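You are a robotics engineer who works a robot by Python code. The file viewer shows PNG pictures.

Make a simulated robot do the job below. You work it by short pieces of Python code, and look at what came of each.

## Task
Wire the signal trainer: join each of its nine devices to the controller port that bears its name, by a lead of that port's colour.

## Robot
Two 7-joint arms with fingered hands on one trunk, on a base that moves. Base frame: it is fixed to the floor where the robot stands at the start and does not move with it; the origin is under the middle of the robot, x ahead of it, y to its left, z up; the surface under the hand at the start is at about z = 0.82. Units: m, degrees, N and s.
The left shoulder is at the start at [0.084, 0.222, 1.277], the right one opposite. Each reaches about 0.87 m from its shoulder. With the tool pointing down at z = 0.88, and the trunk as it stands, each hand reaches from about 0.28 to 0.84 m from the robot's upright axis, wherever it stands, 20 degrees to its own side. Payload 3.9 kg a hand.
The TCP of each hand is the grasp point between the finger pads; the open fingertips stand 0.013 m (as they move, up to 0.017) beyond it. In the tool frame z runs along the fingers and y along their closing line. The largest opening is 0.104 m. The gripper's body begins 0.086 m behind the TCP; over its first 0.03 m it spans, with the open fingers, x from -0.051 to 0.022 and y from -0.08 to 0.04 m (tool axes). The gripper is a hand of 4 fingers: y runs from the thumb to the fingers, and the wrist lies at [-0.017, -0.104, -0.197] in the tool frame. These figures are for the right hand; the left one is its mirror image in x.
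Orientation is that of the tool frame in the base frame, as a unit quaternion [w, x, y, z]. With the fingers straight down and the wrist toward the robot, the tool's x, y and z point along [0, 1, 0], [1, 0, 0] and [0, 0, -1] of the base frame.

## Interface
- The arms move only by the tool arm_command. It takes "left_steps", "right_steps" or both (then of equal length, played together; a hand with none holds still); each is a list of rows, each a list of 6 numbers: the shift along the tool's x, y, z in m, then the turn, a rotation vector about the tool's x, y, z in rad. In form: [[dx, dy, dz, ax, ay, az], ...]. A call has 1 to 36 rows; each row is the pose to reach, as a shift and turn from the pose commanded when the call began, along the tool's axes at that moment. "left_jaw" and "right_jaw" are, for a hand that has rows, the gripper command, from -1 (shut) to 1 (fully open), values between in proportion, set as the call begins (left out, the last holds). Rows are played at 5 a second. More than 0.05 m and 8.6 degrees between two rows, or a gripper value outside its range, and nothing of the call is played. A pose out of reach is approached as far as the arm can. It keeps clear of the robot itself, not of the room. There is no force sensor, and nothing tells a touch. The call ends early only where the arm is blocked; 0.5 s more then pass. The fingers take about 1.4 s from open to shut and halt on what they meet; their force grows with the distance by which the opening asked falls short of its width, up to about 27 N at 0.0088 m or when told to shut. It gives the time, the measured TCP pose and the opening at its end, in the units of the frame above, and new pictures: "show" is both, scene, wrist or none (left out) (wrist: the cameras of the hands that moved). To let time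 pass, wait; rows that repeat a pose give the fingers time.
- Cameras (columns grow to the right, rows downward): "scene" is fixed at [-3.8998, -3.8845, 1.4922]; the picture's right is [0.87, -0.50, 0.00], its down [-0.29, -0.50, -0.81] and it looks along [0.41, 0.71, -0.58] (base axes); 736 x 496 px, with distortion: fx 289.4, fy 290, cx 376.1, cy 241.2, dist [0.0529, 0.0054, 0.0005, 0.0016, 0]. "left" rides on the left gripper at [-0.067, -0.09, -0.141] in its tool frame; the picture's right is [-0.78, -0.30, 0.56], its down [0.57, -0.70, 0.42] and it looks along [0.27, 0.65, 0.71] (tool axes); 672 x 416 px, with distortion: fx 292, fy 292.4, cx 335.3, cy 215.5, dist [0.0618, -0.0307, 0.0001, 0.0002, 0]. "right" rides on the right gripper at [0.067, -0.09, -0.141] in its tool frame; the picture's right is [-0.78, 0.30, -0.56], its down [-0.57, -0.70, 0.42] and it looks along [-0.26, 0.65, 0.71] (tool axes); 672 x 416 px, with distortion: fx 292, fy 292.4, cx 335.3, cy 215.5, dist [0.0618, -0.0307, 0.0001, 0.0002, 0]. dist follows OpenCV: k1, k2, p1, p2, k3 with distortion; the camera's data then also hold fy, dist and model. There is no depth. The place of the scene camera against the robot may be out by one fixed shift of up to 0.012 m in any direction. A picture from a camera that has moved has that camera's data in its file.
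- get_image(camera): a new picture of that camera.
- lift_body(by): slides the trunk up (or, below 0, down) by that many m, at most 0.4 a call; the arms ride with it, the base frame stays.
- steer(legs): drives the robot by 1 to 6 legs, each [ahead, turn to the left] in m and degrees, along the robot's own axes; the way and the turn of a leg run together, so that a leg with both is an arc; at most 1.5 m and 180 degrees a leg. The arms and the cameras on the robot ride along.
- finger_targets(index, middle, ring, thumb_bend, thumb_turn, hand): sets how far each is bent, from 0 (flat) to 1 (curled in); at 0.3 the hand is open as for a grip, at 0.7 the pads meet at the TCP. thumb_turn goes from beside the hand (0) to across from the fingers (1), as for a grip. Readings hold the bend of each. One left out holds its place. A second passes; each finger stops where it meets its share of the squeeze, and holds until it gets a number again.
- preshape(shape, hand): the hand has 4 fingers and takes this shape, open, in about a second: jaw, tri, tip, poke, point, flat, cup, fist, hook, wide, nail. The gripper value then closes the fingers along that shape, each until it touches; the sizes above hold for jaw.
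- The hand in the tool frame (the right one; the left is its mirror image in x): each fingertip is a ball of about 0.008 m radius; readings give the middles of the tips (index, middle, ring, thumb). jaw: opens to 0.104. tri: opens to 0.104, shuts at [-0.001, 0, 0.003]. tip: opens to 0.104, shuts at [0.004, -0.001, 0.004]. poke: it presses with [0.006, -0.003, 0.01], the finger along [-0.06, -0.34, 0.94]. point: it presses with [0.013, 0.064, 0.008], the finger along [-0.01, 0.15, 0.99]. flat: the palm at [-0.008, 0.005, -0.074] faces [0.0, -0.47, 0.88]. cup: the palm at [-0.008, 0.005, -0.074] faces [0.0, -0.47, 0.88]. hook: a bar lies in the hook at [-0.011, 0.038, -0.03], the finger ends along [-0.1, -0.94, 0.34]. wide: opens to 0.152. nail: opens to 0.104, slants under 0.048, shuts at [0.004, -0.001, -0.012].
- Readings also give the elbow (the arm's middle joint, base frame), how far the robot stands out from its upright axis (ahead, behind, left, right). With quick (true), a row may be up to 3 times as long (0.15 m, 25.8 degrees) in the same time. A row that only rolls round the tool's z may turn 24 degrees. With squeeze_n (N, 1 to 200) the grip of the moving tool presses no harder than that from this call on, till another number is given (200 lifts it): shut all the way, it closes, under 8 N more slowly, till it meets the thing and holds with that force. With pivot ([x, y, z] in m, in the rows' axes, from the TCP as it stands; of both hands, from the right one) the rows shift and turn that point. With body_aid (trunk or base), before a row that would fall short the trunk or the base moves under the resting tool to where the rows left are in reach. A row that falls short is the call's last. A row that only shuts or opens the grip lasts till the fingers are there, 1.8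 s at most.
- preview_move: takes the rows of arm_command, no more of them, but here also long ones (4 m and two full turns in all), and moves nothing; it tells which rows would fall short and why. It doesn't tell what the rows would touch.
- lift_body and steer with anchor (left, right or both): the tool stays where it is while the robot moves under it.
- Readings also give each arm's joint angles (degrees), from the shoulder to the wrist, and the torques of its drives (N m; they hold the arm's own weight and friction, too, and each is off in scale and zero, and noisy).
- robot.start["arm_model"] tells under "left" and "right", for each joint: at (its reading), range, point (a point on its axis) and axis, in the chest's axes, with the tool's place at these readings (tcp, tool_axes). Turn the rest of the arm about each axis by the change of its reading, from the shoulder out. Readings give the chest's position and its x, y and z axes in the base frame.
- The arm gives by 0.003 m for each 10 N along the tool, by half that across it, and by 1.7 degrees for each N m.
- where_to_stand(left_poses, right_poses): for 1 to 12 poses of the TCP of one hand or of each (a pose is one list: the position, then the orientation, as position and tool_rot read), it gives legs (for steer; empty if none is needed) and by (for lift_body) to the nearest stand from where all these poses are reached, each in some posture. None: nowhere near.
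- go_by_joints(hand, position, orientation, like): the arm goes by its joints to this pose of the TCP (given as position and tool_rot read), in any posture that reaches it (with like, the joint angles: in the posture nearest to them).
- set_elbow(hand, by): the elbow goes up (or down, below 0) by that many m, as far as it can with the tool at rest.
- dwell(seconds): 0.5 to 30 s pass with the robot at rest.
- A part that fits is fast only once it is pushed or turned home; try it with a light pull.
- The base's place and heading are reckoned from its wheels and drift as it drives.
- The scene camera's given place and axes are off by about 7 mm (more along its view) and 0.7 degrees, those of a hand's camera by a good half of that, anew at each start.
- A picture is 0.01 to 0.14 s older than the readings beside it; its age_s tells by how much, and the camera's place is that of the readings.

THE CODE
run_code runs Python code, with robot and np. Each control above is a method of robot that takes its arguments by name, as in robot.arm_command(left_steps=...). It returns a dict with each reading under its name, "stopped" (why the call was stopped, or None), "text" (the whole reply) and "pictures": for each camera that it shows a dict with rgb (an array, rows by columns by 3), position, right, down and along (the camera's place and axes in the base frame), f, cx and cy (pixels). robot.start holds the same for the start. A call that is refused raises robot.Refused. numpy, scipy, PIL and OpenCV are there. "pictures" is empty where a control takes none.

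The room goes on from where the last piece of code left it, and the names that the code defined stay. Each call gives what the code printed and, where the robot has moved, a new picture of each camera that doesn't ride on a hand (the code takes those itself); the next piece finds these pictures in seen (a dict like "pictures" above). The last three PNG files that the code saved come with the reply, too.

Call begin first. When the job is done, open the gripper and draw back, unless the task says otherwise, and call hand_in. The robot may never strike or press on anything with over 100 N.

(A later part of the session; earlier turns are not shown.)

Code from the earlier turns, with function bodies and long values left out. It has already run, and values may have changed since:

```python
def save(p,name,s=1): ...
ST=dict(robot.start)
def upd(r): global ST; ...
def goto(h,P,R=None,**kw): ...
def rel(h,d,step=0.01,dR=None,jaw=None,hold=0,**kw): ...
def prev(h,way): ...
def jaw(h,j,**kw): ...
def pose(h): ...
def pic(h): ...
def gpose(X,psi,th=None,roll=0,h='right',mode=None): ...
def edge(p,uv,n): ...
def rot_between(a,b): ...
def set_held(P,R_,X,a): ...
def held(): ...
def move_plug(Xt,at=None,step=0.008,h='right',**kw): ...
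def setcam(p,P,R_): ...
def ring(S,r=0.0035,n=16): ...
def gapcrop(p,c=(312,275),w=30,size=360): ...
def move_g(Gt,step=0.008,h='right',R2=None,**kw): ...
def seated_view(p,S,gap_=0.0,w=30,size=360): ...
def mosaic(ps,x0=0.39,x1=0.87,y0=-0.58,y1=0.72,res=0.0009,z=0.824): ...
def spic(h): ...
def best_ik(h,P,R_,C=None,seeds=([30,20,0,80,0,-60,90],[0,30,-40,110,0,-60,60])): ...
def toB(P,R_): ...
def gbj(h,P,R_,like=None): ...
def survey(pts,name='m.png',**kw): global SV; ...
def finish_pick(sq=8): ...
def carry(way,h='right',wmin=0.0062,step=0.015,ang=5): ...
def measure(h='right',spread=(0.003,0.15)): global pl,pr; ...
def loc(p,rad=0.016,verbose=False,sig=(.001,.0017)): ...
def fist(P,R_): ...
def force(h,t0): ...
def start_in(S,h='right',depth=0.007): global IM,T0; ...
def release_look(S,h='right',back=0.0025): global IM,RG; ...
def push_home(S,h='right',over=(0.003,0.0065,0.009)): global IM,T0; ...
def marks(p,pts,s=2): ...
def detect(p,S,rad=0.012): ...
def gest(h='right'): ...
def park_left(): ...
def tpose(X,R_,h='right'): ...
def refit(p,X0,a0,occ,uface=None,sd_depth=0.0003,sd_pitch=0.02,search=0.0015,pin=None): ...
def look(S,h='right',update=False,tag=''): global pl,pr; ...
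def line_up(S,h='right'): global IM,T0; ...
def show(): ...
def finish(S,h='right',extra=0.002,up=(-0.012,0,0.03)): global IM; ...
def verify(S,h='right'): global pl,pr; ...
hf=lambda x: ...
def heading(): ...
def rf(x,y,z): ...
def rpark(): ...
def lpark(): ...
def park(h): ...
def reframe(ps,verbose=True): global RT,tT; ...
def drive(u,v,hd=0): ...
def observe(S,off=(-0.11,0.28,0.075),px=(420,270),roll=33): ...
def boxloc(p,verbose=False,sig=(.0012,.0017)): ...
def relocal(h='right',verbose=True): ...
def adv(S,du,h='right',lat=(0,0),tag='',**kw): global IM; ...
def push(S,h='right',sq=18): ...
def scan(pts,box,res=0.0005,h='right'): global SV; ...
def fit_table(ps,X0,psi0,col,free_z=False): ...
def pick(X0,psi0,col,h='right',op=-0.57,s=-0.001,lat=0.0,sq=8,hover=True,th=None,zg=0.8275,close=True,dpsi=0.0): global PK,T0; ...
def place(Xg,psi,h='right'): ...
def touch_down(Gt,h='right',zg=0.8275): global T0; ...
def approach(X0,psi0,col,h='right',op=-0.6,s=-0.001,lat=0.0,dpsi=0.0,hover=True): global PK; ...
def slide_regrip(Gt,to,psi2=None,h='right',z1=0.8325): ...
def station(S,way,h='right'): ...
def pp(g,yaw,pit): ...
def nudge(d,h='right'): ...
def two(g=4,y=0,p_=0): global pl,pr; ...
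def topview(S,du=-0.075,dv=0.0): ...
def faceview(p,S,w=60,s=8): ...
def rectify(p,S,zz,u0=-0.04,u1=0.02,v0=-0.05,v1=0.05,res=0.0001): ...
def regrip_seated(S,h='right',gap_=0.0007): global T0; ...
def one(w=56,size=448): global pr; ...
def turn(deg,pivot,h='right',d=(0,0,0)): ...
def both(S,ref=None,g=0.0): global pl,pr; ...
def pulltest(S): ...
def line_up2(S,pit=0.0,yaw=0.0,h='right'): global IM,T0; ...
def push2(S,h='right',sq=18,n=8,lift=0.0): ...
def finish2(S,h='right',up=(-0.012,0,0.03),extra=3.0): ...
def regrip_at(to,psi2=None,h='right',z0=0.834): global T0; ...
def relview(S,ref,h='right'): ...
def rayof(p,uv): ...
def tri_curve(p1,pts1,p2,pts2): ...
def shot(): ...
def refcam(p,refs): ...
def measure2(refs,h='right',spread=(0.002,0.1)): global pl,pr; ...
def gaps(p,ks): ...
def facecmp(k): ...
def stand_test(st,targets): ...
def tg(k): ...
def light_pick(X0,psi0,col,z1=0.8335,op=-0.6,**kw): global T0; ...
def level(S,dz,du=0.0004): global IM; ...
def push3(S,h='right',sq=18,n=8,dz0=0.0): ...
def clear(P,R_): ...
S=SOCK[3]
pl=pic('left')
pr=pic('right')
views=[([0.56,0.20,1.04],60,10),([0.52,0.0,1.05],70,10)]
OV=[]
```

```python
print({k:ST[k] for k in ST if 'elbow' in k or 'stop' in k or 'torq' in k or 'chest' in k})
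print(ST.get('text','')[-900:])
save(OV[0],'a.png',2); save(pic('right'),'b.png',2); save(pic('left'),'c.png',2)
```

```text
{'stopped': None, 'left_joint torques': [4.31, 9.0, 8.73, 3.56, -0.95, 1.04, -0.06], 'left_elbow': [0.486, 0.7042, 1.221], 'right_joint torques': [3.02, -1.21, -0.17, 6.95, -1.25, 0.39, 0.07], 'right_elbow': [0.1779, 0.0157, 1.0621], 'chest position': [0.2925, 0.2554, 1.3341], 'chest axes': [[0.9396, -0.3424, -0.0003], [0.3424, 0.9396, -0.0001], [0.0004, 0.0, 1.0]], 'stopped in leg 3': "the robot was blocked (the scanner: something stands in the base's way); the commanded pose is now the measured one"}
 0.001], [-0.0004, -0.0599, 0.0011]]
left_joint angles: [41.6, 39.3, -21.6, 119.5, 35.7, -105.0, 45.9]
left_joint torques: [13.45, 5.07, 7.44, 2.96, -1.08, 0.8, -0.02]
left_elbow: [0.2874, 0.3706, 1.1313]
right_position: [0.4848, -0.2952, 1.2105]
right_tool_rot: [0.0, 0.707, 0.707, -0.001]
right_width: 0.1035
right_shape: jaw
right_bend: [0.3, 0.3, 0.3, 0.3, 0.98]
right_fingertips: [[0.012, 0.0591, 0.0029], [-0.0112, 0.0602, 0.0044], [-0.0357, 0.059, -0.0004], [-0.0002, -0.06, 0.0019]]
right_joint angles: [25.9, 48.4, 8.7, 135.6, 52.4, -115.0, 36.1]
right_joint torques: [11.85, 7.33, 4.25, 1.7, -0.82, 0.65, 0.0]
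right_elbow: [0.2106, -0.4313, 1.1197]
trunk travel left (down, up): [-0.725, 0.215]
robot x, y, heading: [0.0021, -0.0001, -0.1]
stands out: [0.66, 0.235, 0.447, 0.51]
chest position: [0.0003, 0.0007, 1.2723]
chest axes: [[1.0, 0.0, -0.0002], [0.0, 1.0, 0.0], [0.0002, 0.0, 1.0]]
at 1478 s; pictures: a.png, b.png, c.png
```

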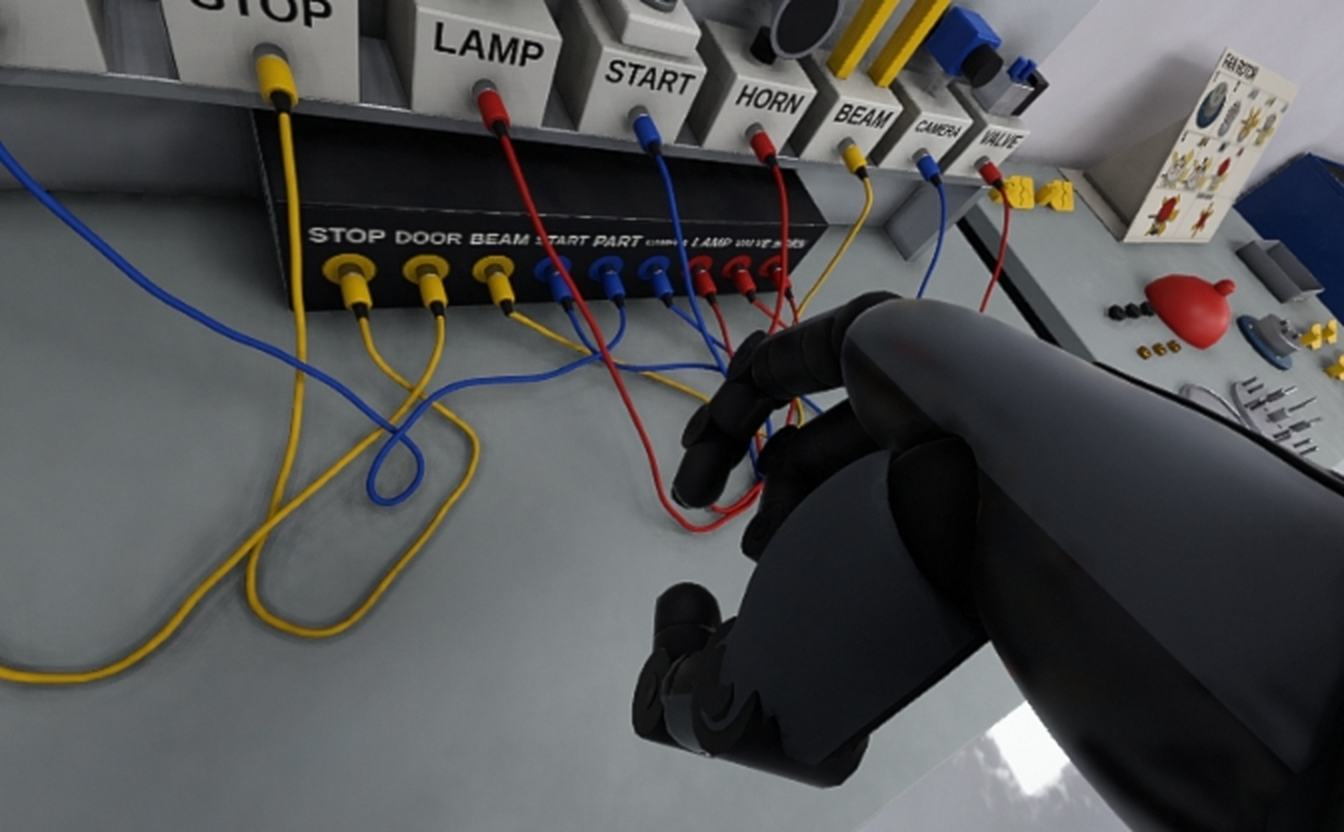

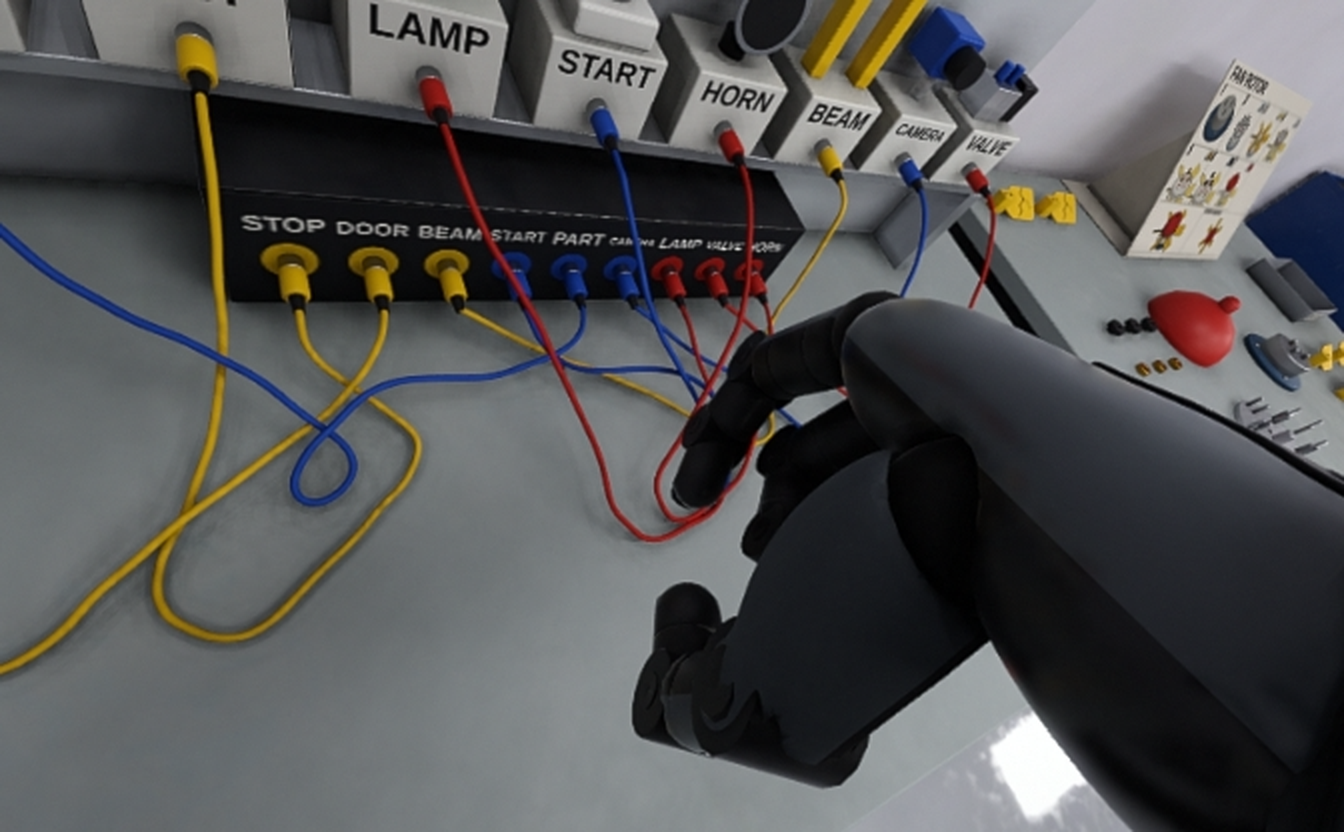

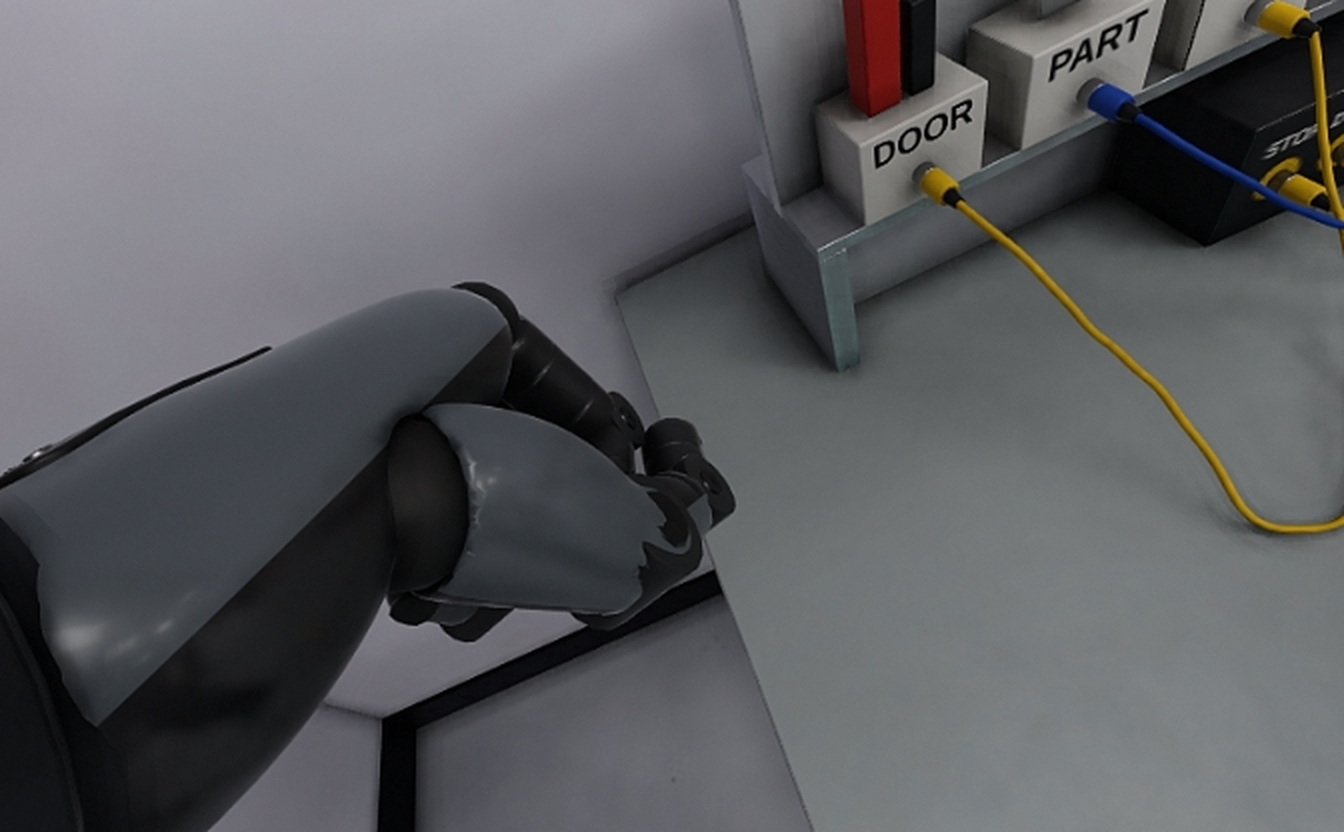

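```python
goto('right',*gpose([0.62,0.16,1.05],60,10,0),step=0.04,ang=8)
r=upd(robot.set_elbow(hand='right',by=0.12)); print(r['stopped'],ST['right_elbow'],np.round(ST['right_joint angles']))
t=prev('right',[gpose([0.56,0.0,1.05],65,10,0),gpose([0.56,-0.12,1.05],70,10,0)]); print(t[:400])
if t.startswith('every'):
    goto('right',*gpose([0.56,0.0,1.05],65,10,0),step=0.04,ang=8); OV.append(pic('right')); save(OV[-1],'a.png',2)
    goto('right',*gpose([0.56,-0.12,1.05],70,10,0),step=0.04,ang=8); OV.append(pic('right')); save(OV[-1],'b.png',2)
```

```text
None [0.262, -0.2175, 1.1667] [   9.   57.  -44.  143.   10. -103.  111.]
right hand would fall short: row 1, 2 (row 1: the arm would meet the robot's body; short by 0.046 m and 1.0 degrees; another posture of the arm reaches the last pose; with body_aid the robot looks for a place from which the rows are in reach)
right fingertips at the last pose, as now bent (base frame): [[0.484, -0.328, 1.048], [0.451, -0.324, 1.079], [0.433, -0.333, 1.084], [0.455, -0.301, 1.049]]
at 1481 s; pictures: scene
```

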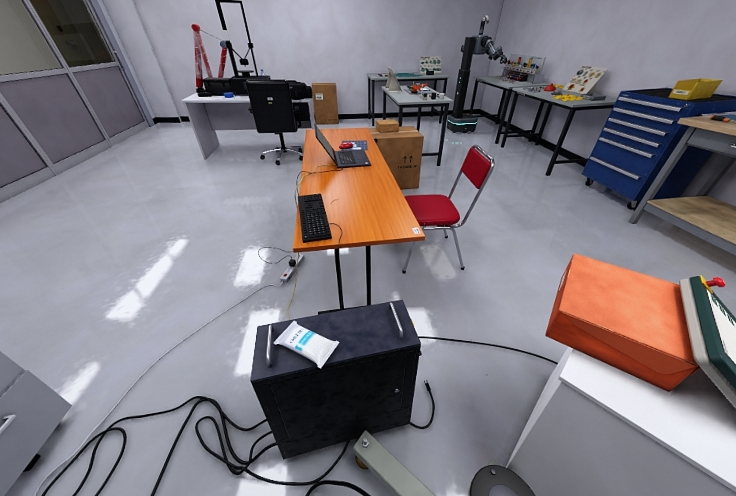

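```python
W=[gpose([0.63,0.08,1.01],60,10,0),gpose([0.61,-0.05,1.01],60,10,0),gpose([0.58,-0.16,1.02],70,10,0)]
t=prev('right',W); print(t[:300])
if t.startswith('every'):
    for i,w in enumerate(W):
        goto('right',*w,step=0.04,ang=8)
        if i: OV.append(pic('right')); save(OV[-1],'ab'[i-1]+'.png',2)
    print(np.round(ST['right_joint angles']))
```

```text
every row is in reach
right fingertips at the last pose, as now bent (base frame): [[0.488, -0.373, 1.018], [0.455, -0.369, 1.049], [0.437, -0.378, 1.054], [0.459, -0.345, 1.019]]
[-54.  70.  22. 124.  40. -42.  66.]
at 1484 s; pictures: scene, a.png, b.png
```

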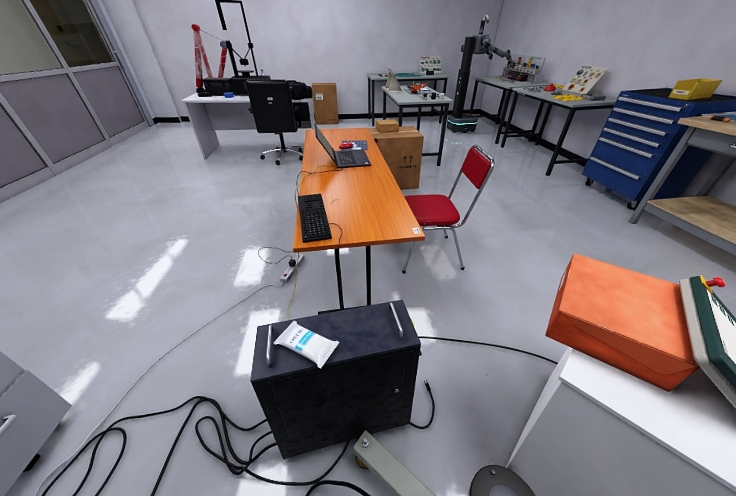

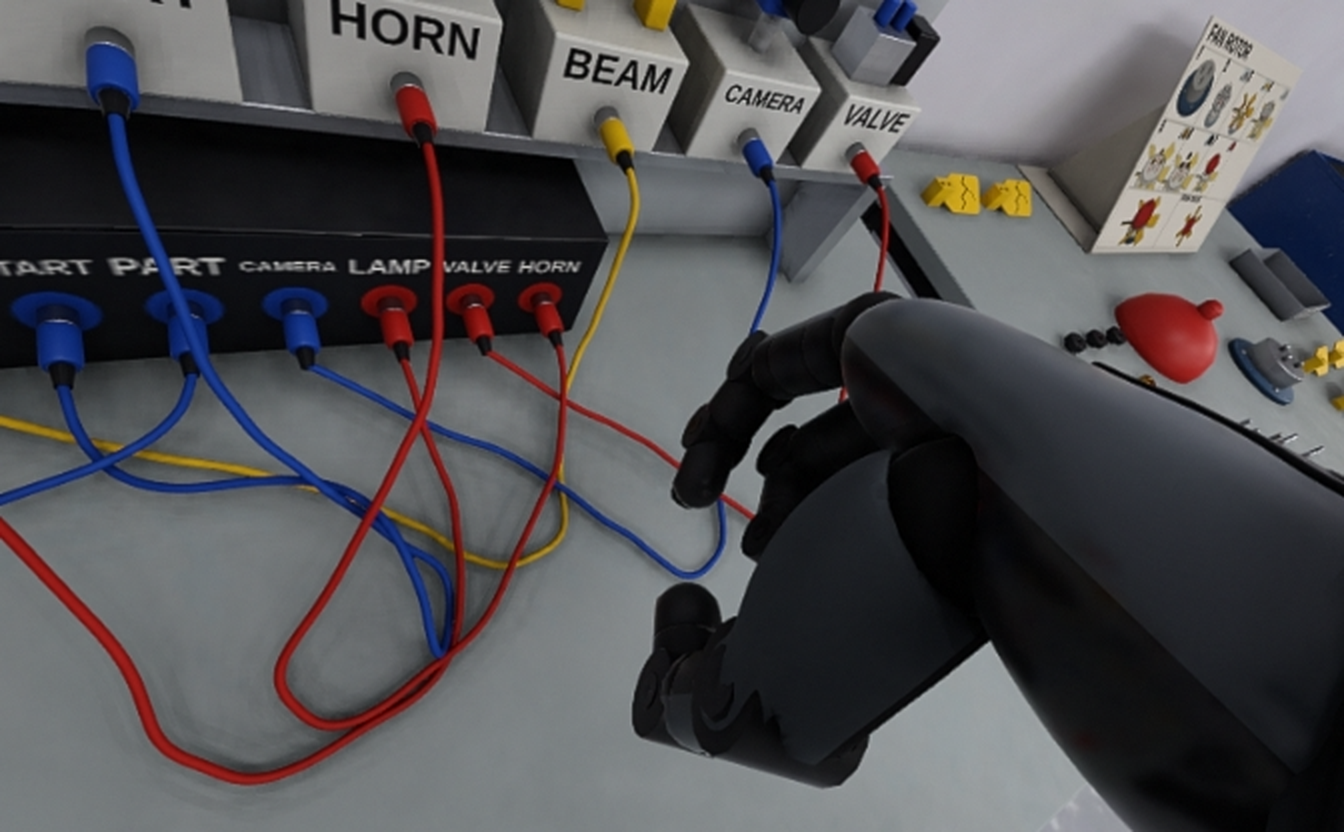

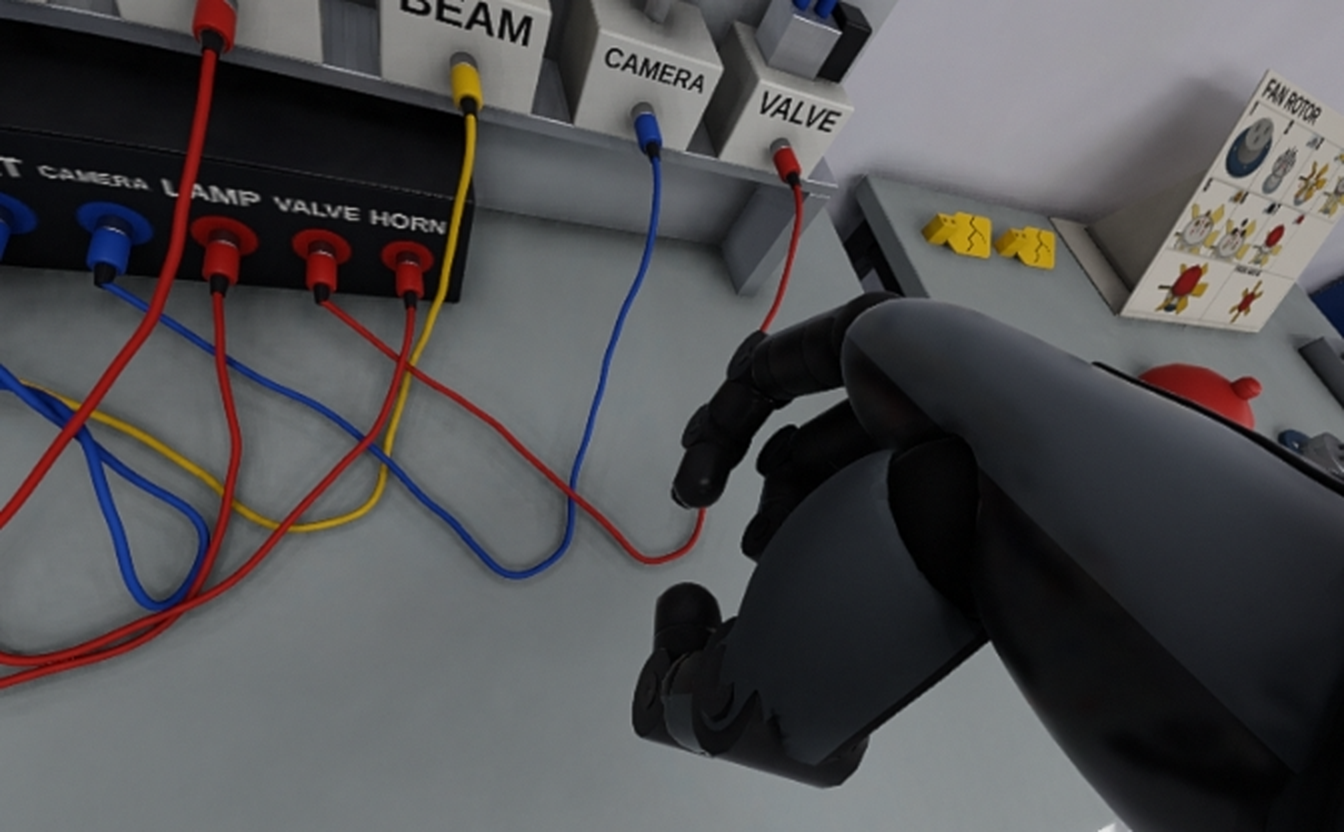

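```python
W=[gpose([0.66,-0.16,1.02],30,None,10),gpose([0.765,-0.20,1.015],-4,None,20),gpose([0.765,-0.06,1.015],-4,None,20)]
t=prev('right',W); print(t[:300])
TV=[]
if t.startswith('every'):
    for i,w in enumerate(W):
        goto('right',*w,step=0.03,ang=7)
        if i:
            p=pic('right'); TV.append(p); gaps(p,range(18)); print('--'); save(p,'ab'[i-1]+'.png',2)
    print(np.round(ST['right_joint angles']))
```

```text
every row is in reach
right fingertips at the last pose, as now bent (base frame): [[0.674, -0.35, 1.01], [0.657, -0.323, 1.042], [0.643, -0.308, 1.044], [0.691, -0.317, 1.025]]
6 gap 0.6 front lat [-0.1 -0.2] yaw 1.5 q 0.96
7 gap 0.7 front lat [-0.1 -0.2] yaw -0.2 q 0.97
8 gap 0.0 front lat [ 0. -0.] yaw 0.2 q 0.97
17 gap 0.5 front lat [-0.3 -0.1] yaw 0.3 q 0.78
--
5 gap -0.8 front lat [2.  0.4] yaw 0.1 q 0.99
6 gap -0.1 front lat [ 1.7 -0.6] yaw -0.3 q 0.73
7 gap -0.1 front lat [ 0.7 -0.5] yaw -1.5 q 1.00
14 gap -0.1 front lat [1.8 0.4] yaw -1.0 q 0.96
15 gap 0.1 front lat [1.7 0.2] yaw -1.7 q 0.81
16 gap 0.0 front lat [ 1.6 -0.1] yaw -0.9 q 0.93
17 gap -0.2 front lat [ 1.7 -0.3] yaw 0.0 q 1.00
--
[ 12.  54. -17. 105.  34. -92. 145.]
at 1489 s; pictures: scene, a.png, b.png
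```

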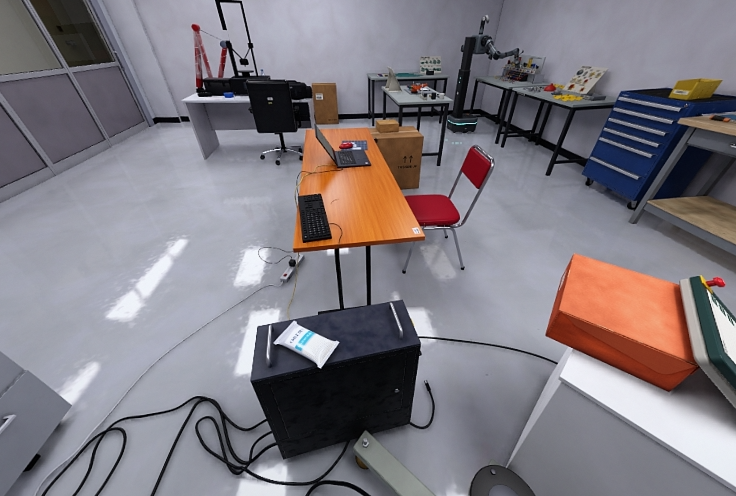

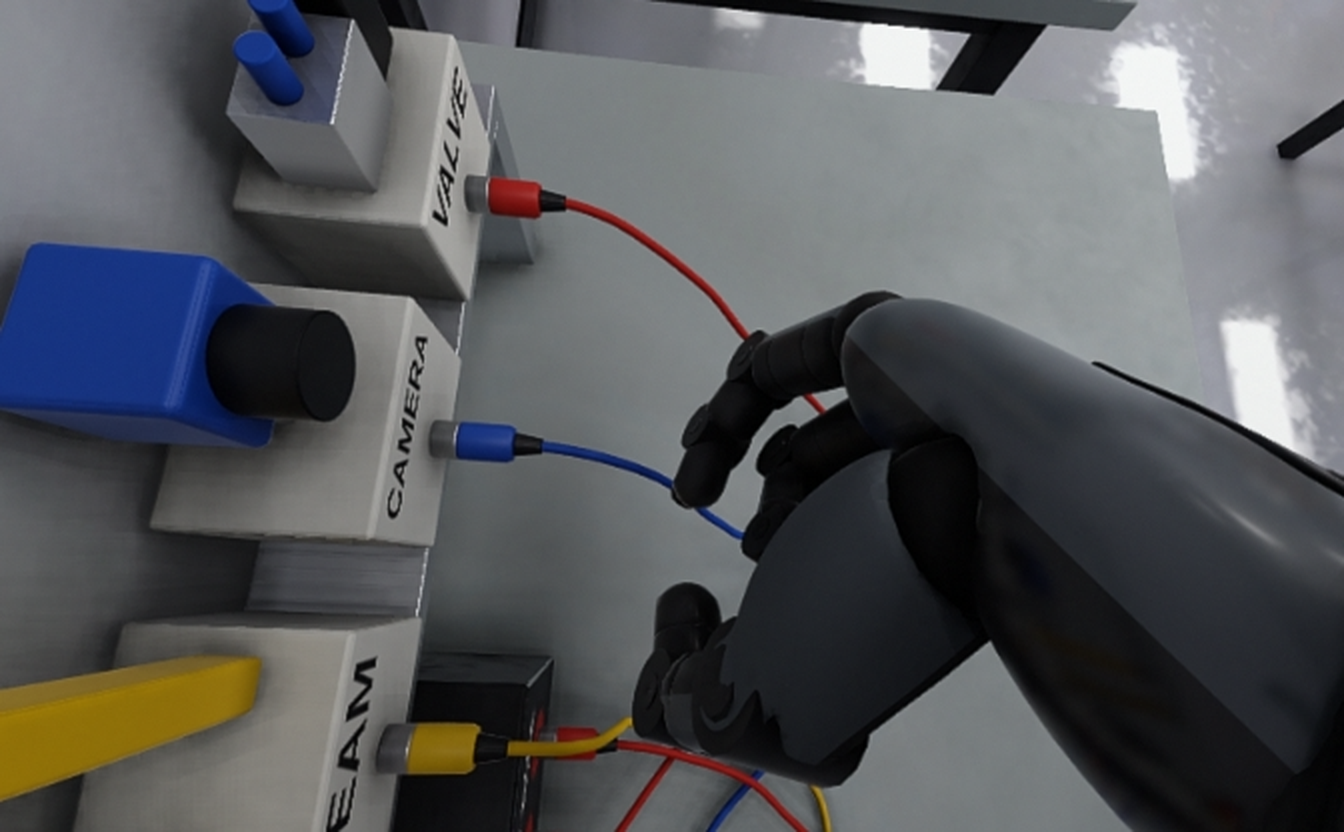

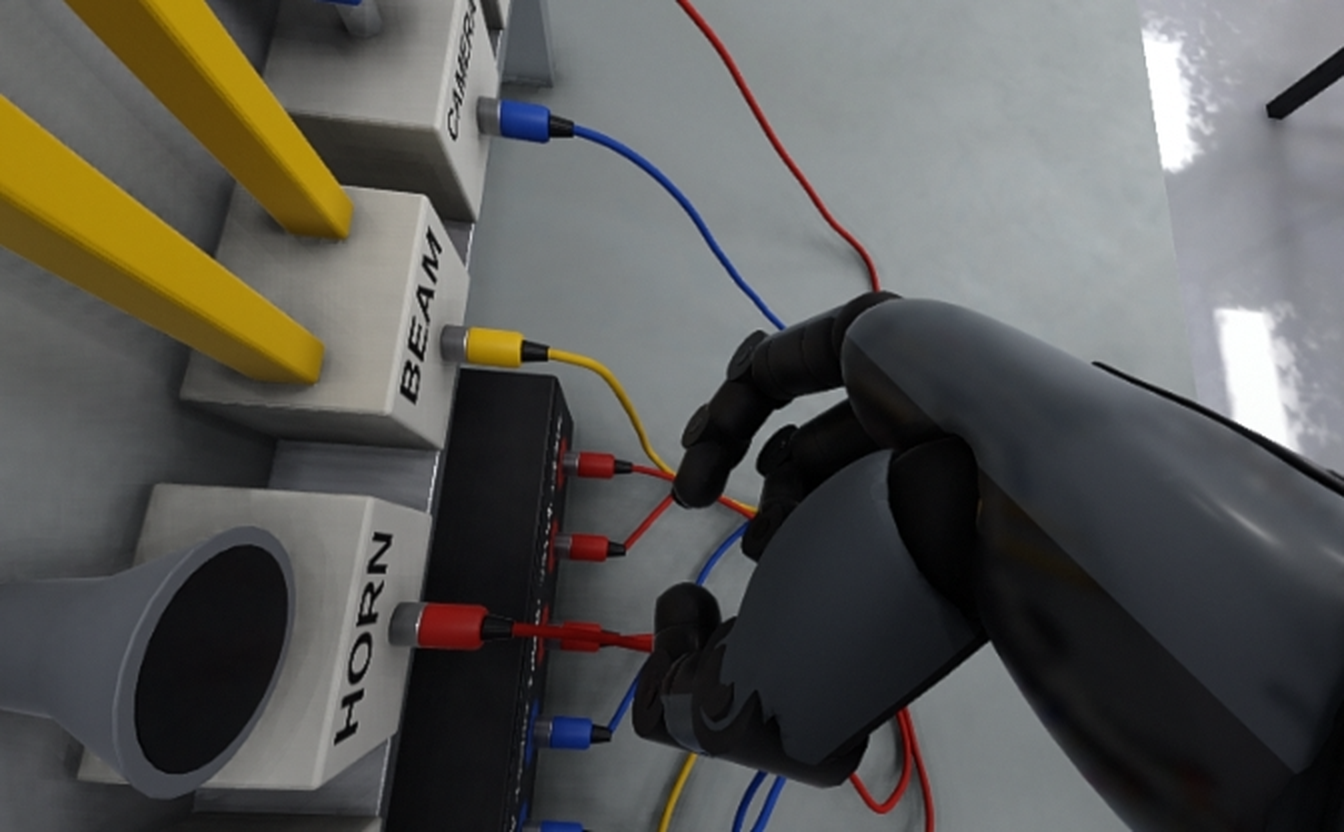

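```python
print(rpark()[0], lpark()[0])
W=[gpose([0.66,-0.08,1.05],10,None,15),rpark()]
t=prev('right',W); print(t[:300])
if t.startswith('every'):
    for w in W: goto('right',*w,step=0.04,ang=8)
    upd(robot.preshape(shape='jaw',hand='right')); jaw('right',1)
    upd(robot.preshape(shape='jaw',hand='left')); jaw('left',1)
    upd(robot.dwell(seconds=3))
    print(pose('right')[0],pose('left')[0],ST['right_width'],ST['left_width'])
    save(pic('right'),'a.png',2); save(pic('left'),'b.png',2)
```

```text
[0.6627 0.0905 1.05  ] [0.6455 0.6702 1.05  ]
every row is in reach
right fingertips at the last pose, as now bent (base frame): [[0.662, -0.162, 1.066], [0.631, -0.18, 1.093], [0.621, -0.199, 1.096], [0.623, -0.157, 1.064]]
[0.6644 0.0908 1.0527] [0.6436 0.67   1.0483] 0.0964 0.1013
at 1501 s; pictures: scene, a.png, b.png
```

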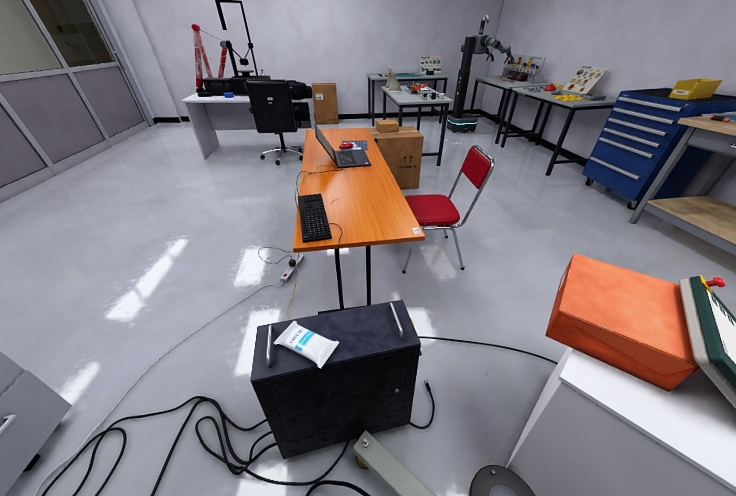

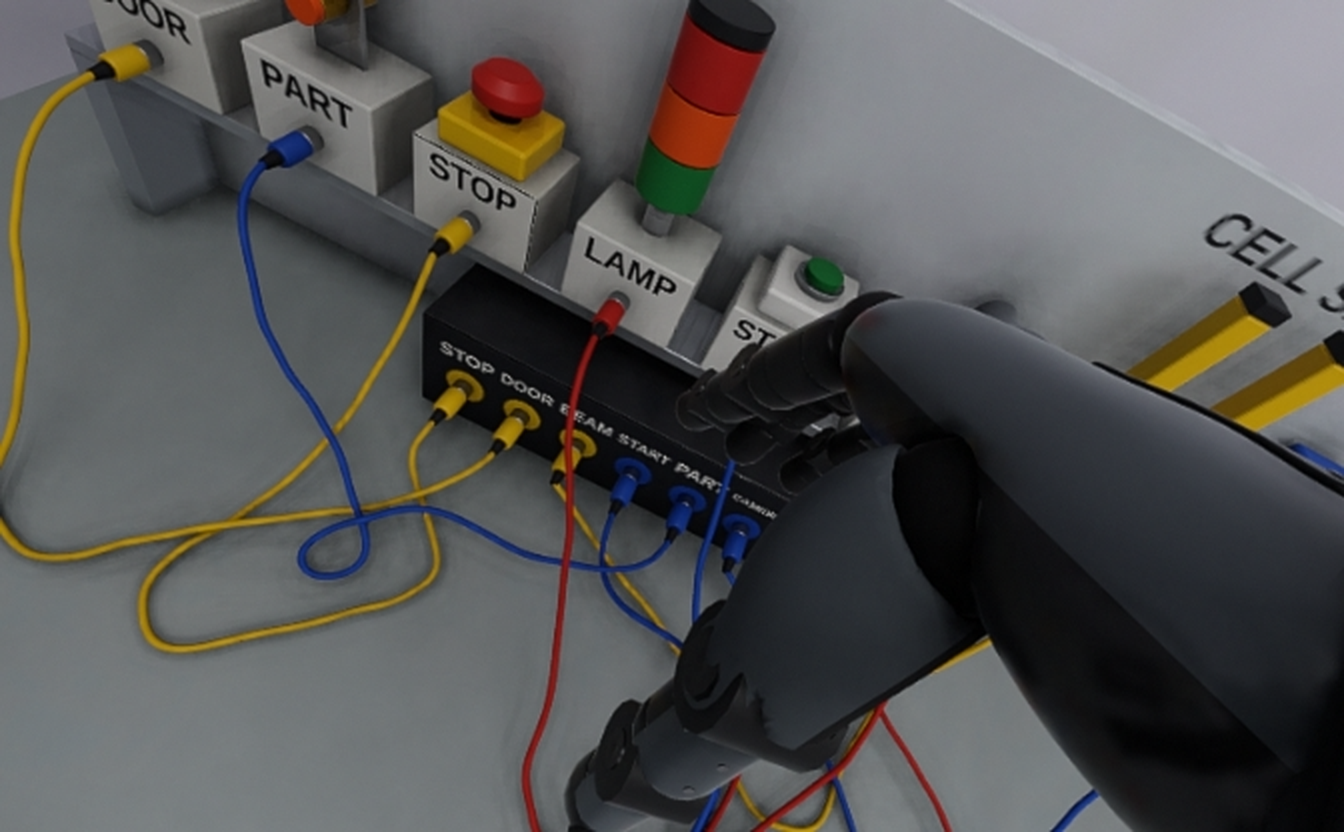

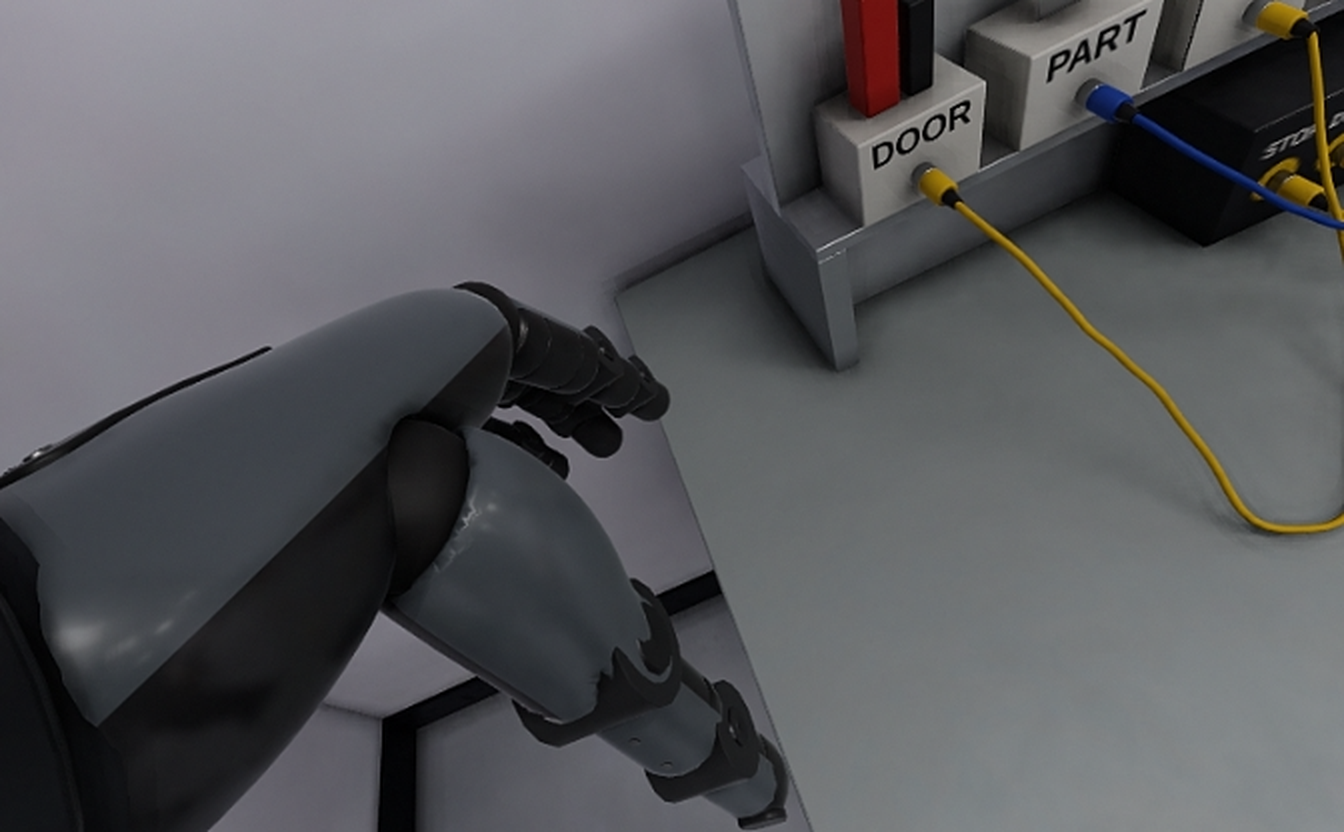

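```python
r=upd(robot.lift_body(by=0.10)); print(r['stopped'],pose('right')[0],pose('left')[0])
save(pic('right'),'a.png',2)
```

```text
None [0.6633 0.0922 1.1531] [0.6437 0.6685 1.1492]
at 1505 s; pictures: scene, a.png
```

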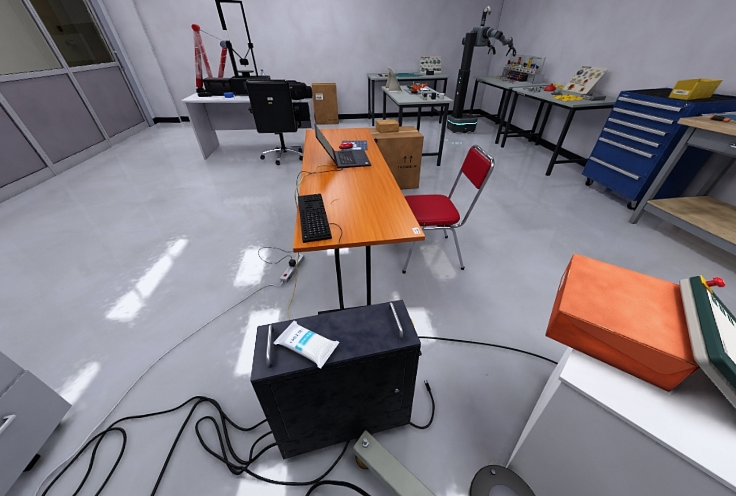

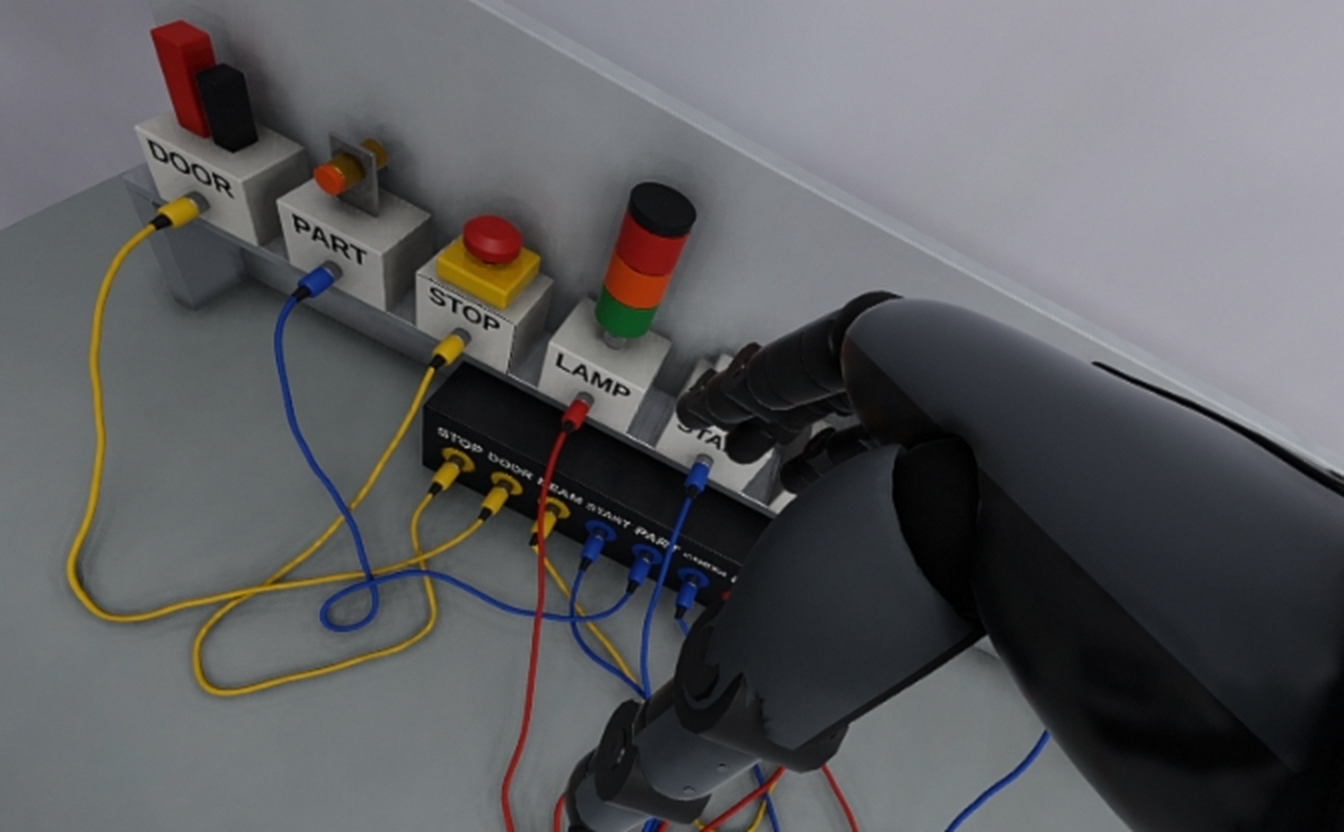

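Request:
hand_in()

```text
Handed in.
```

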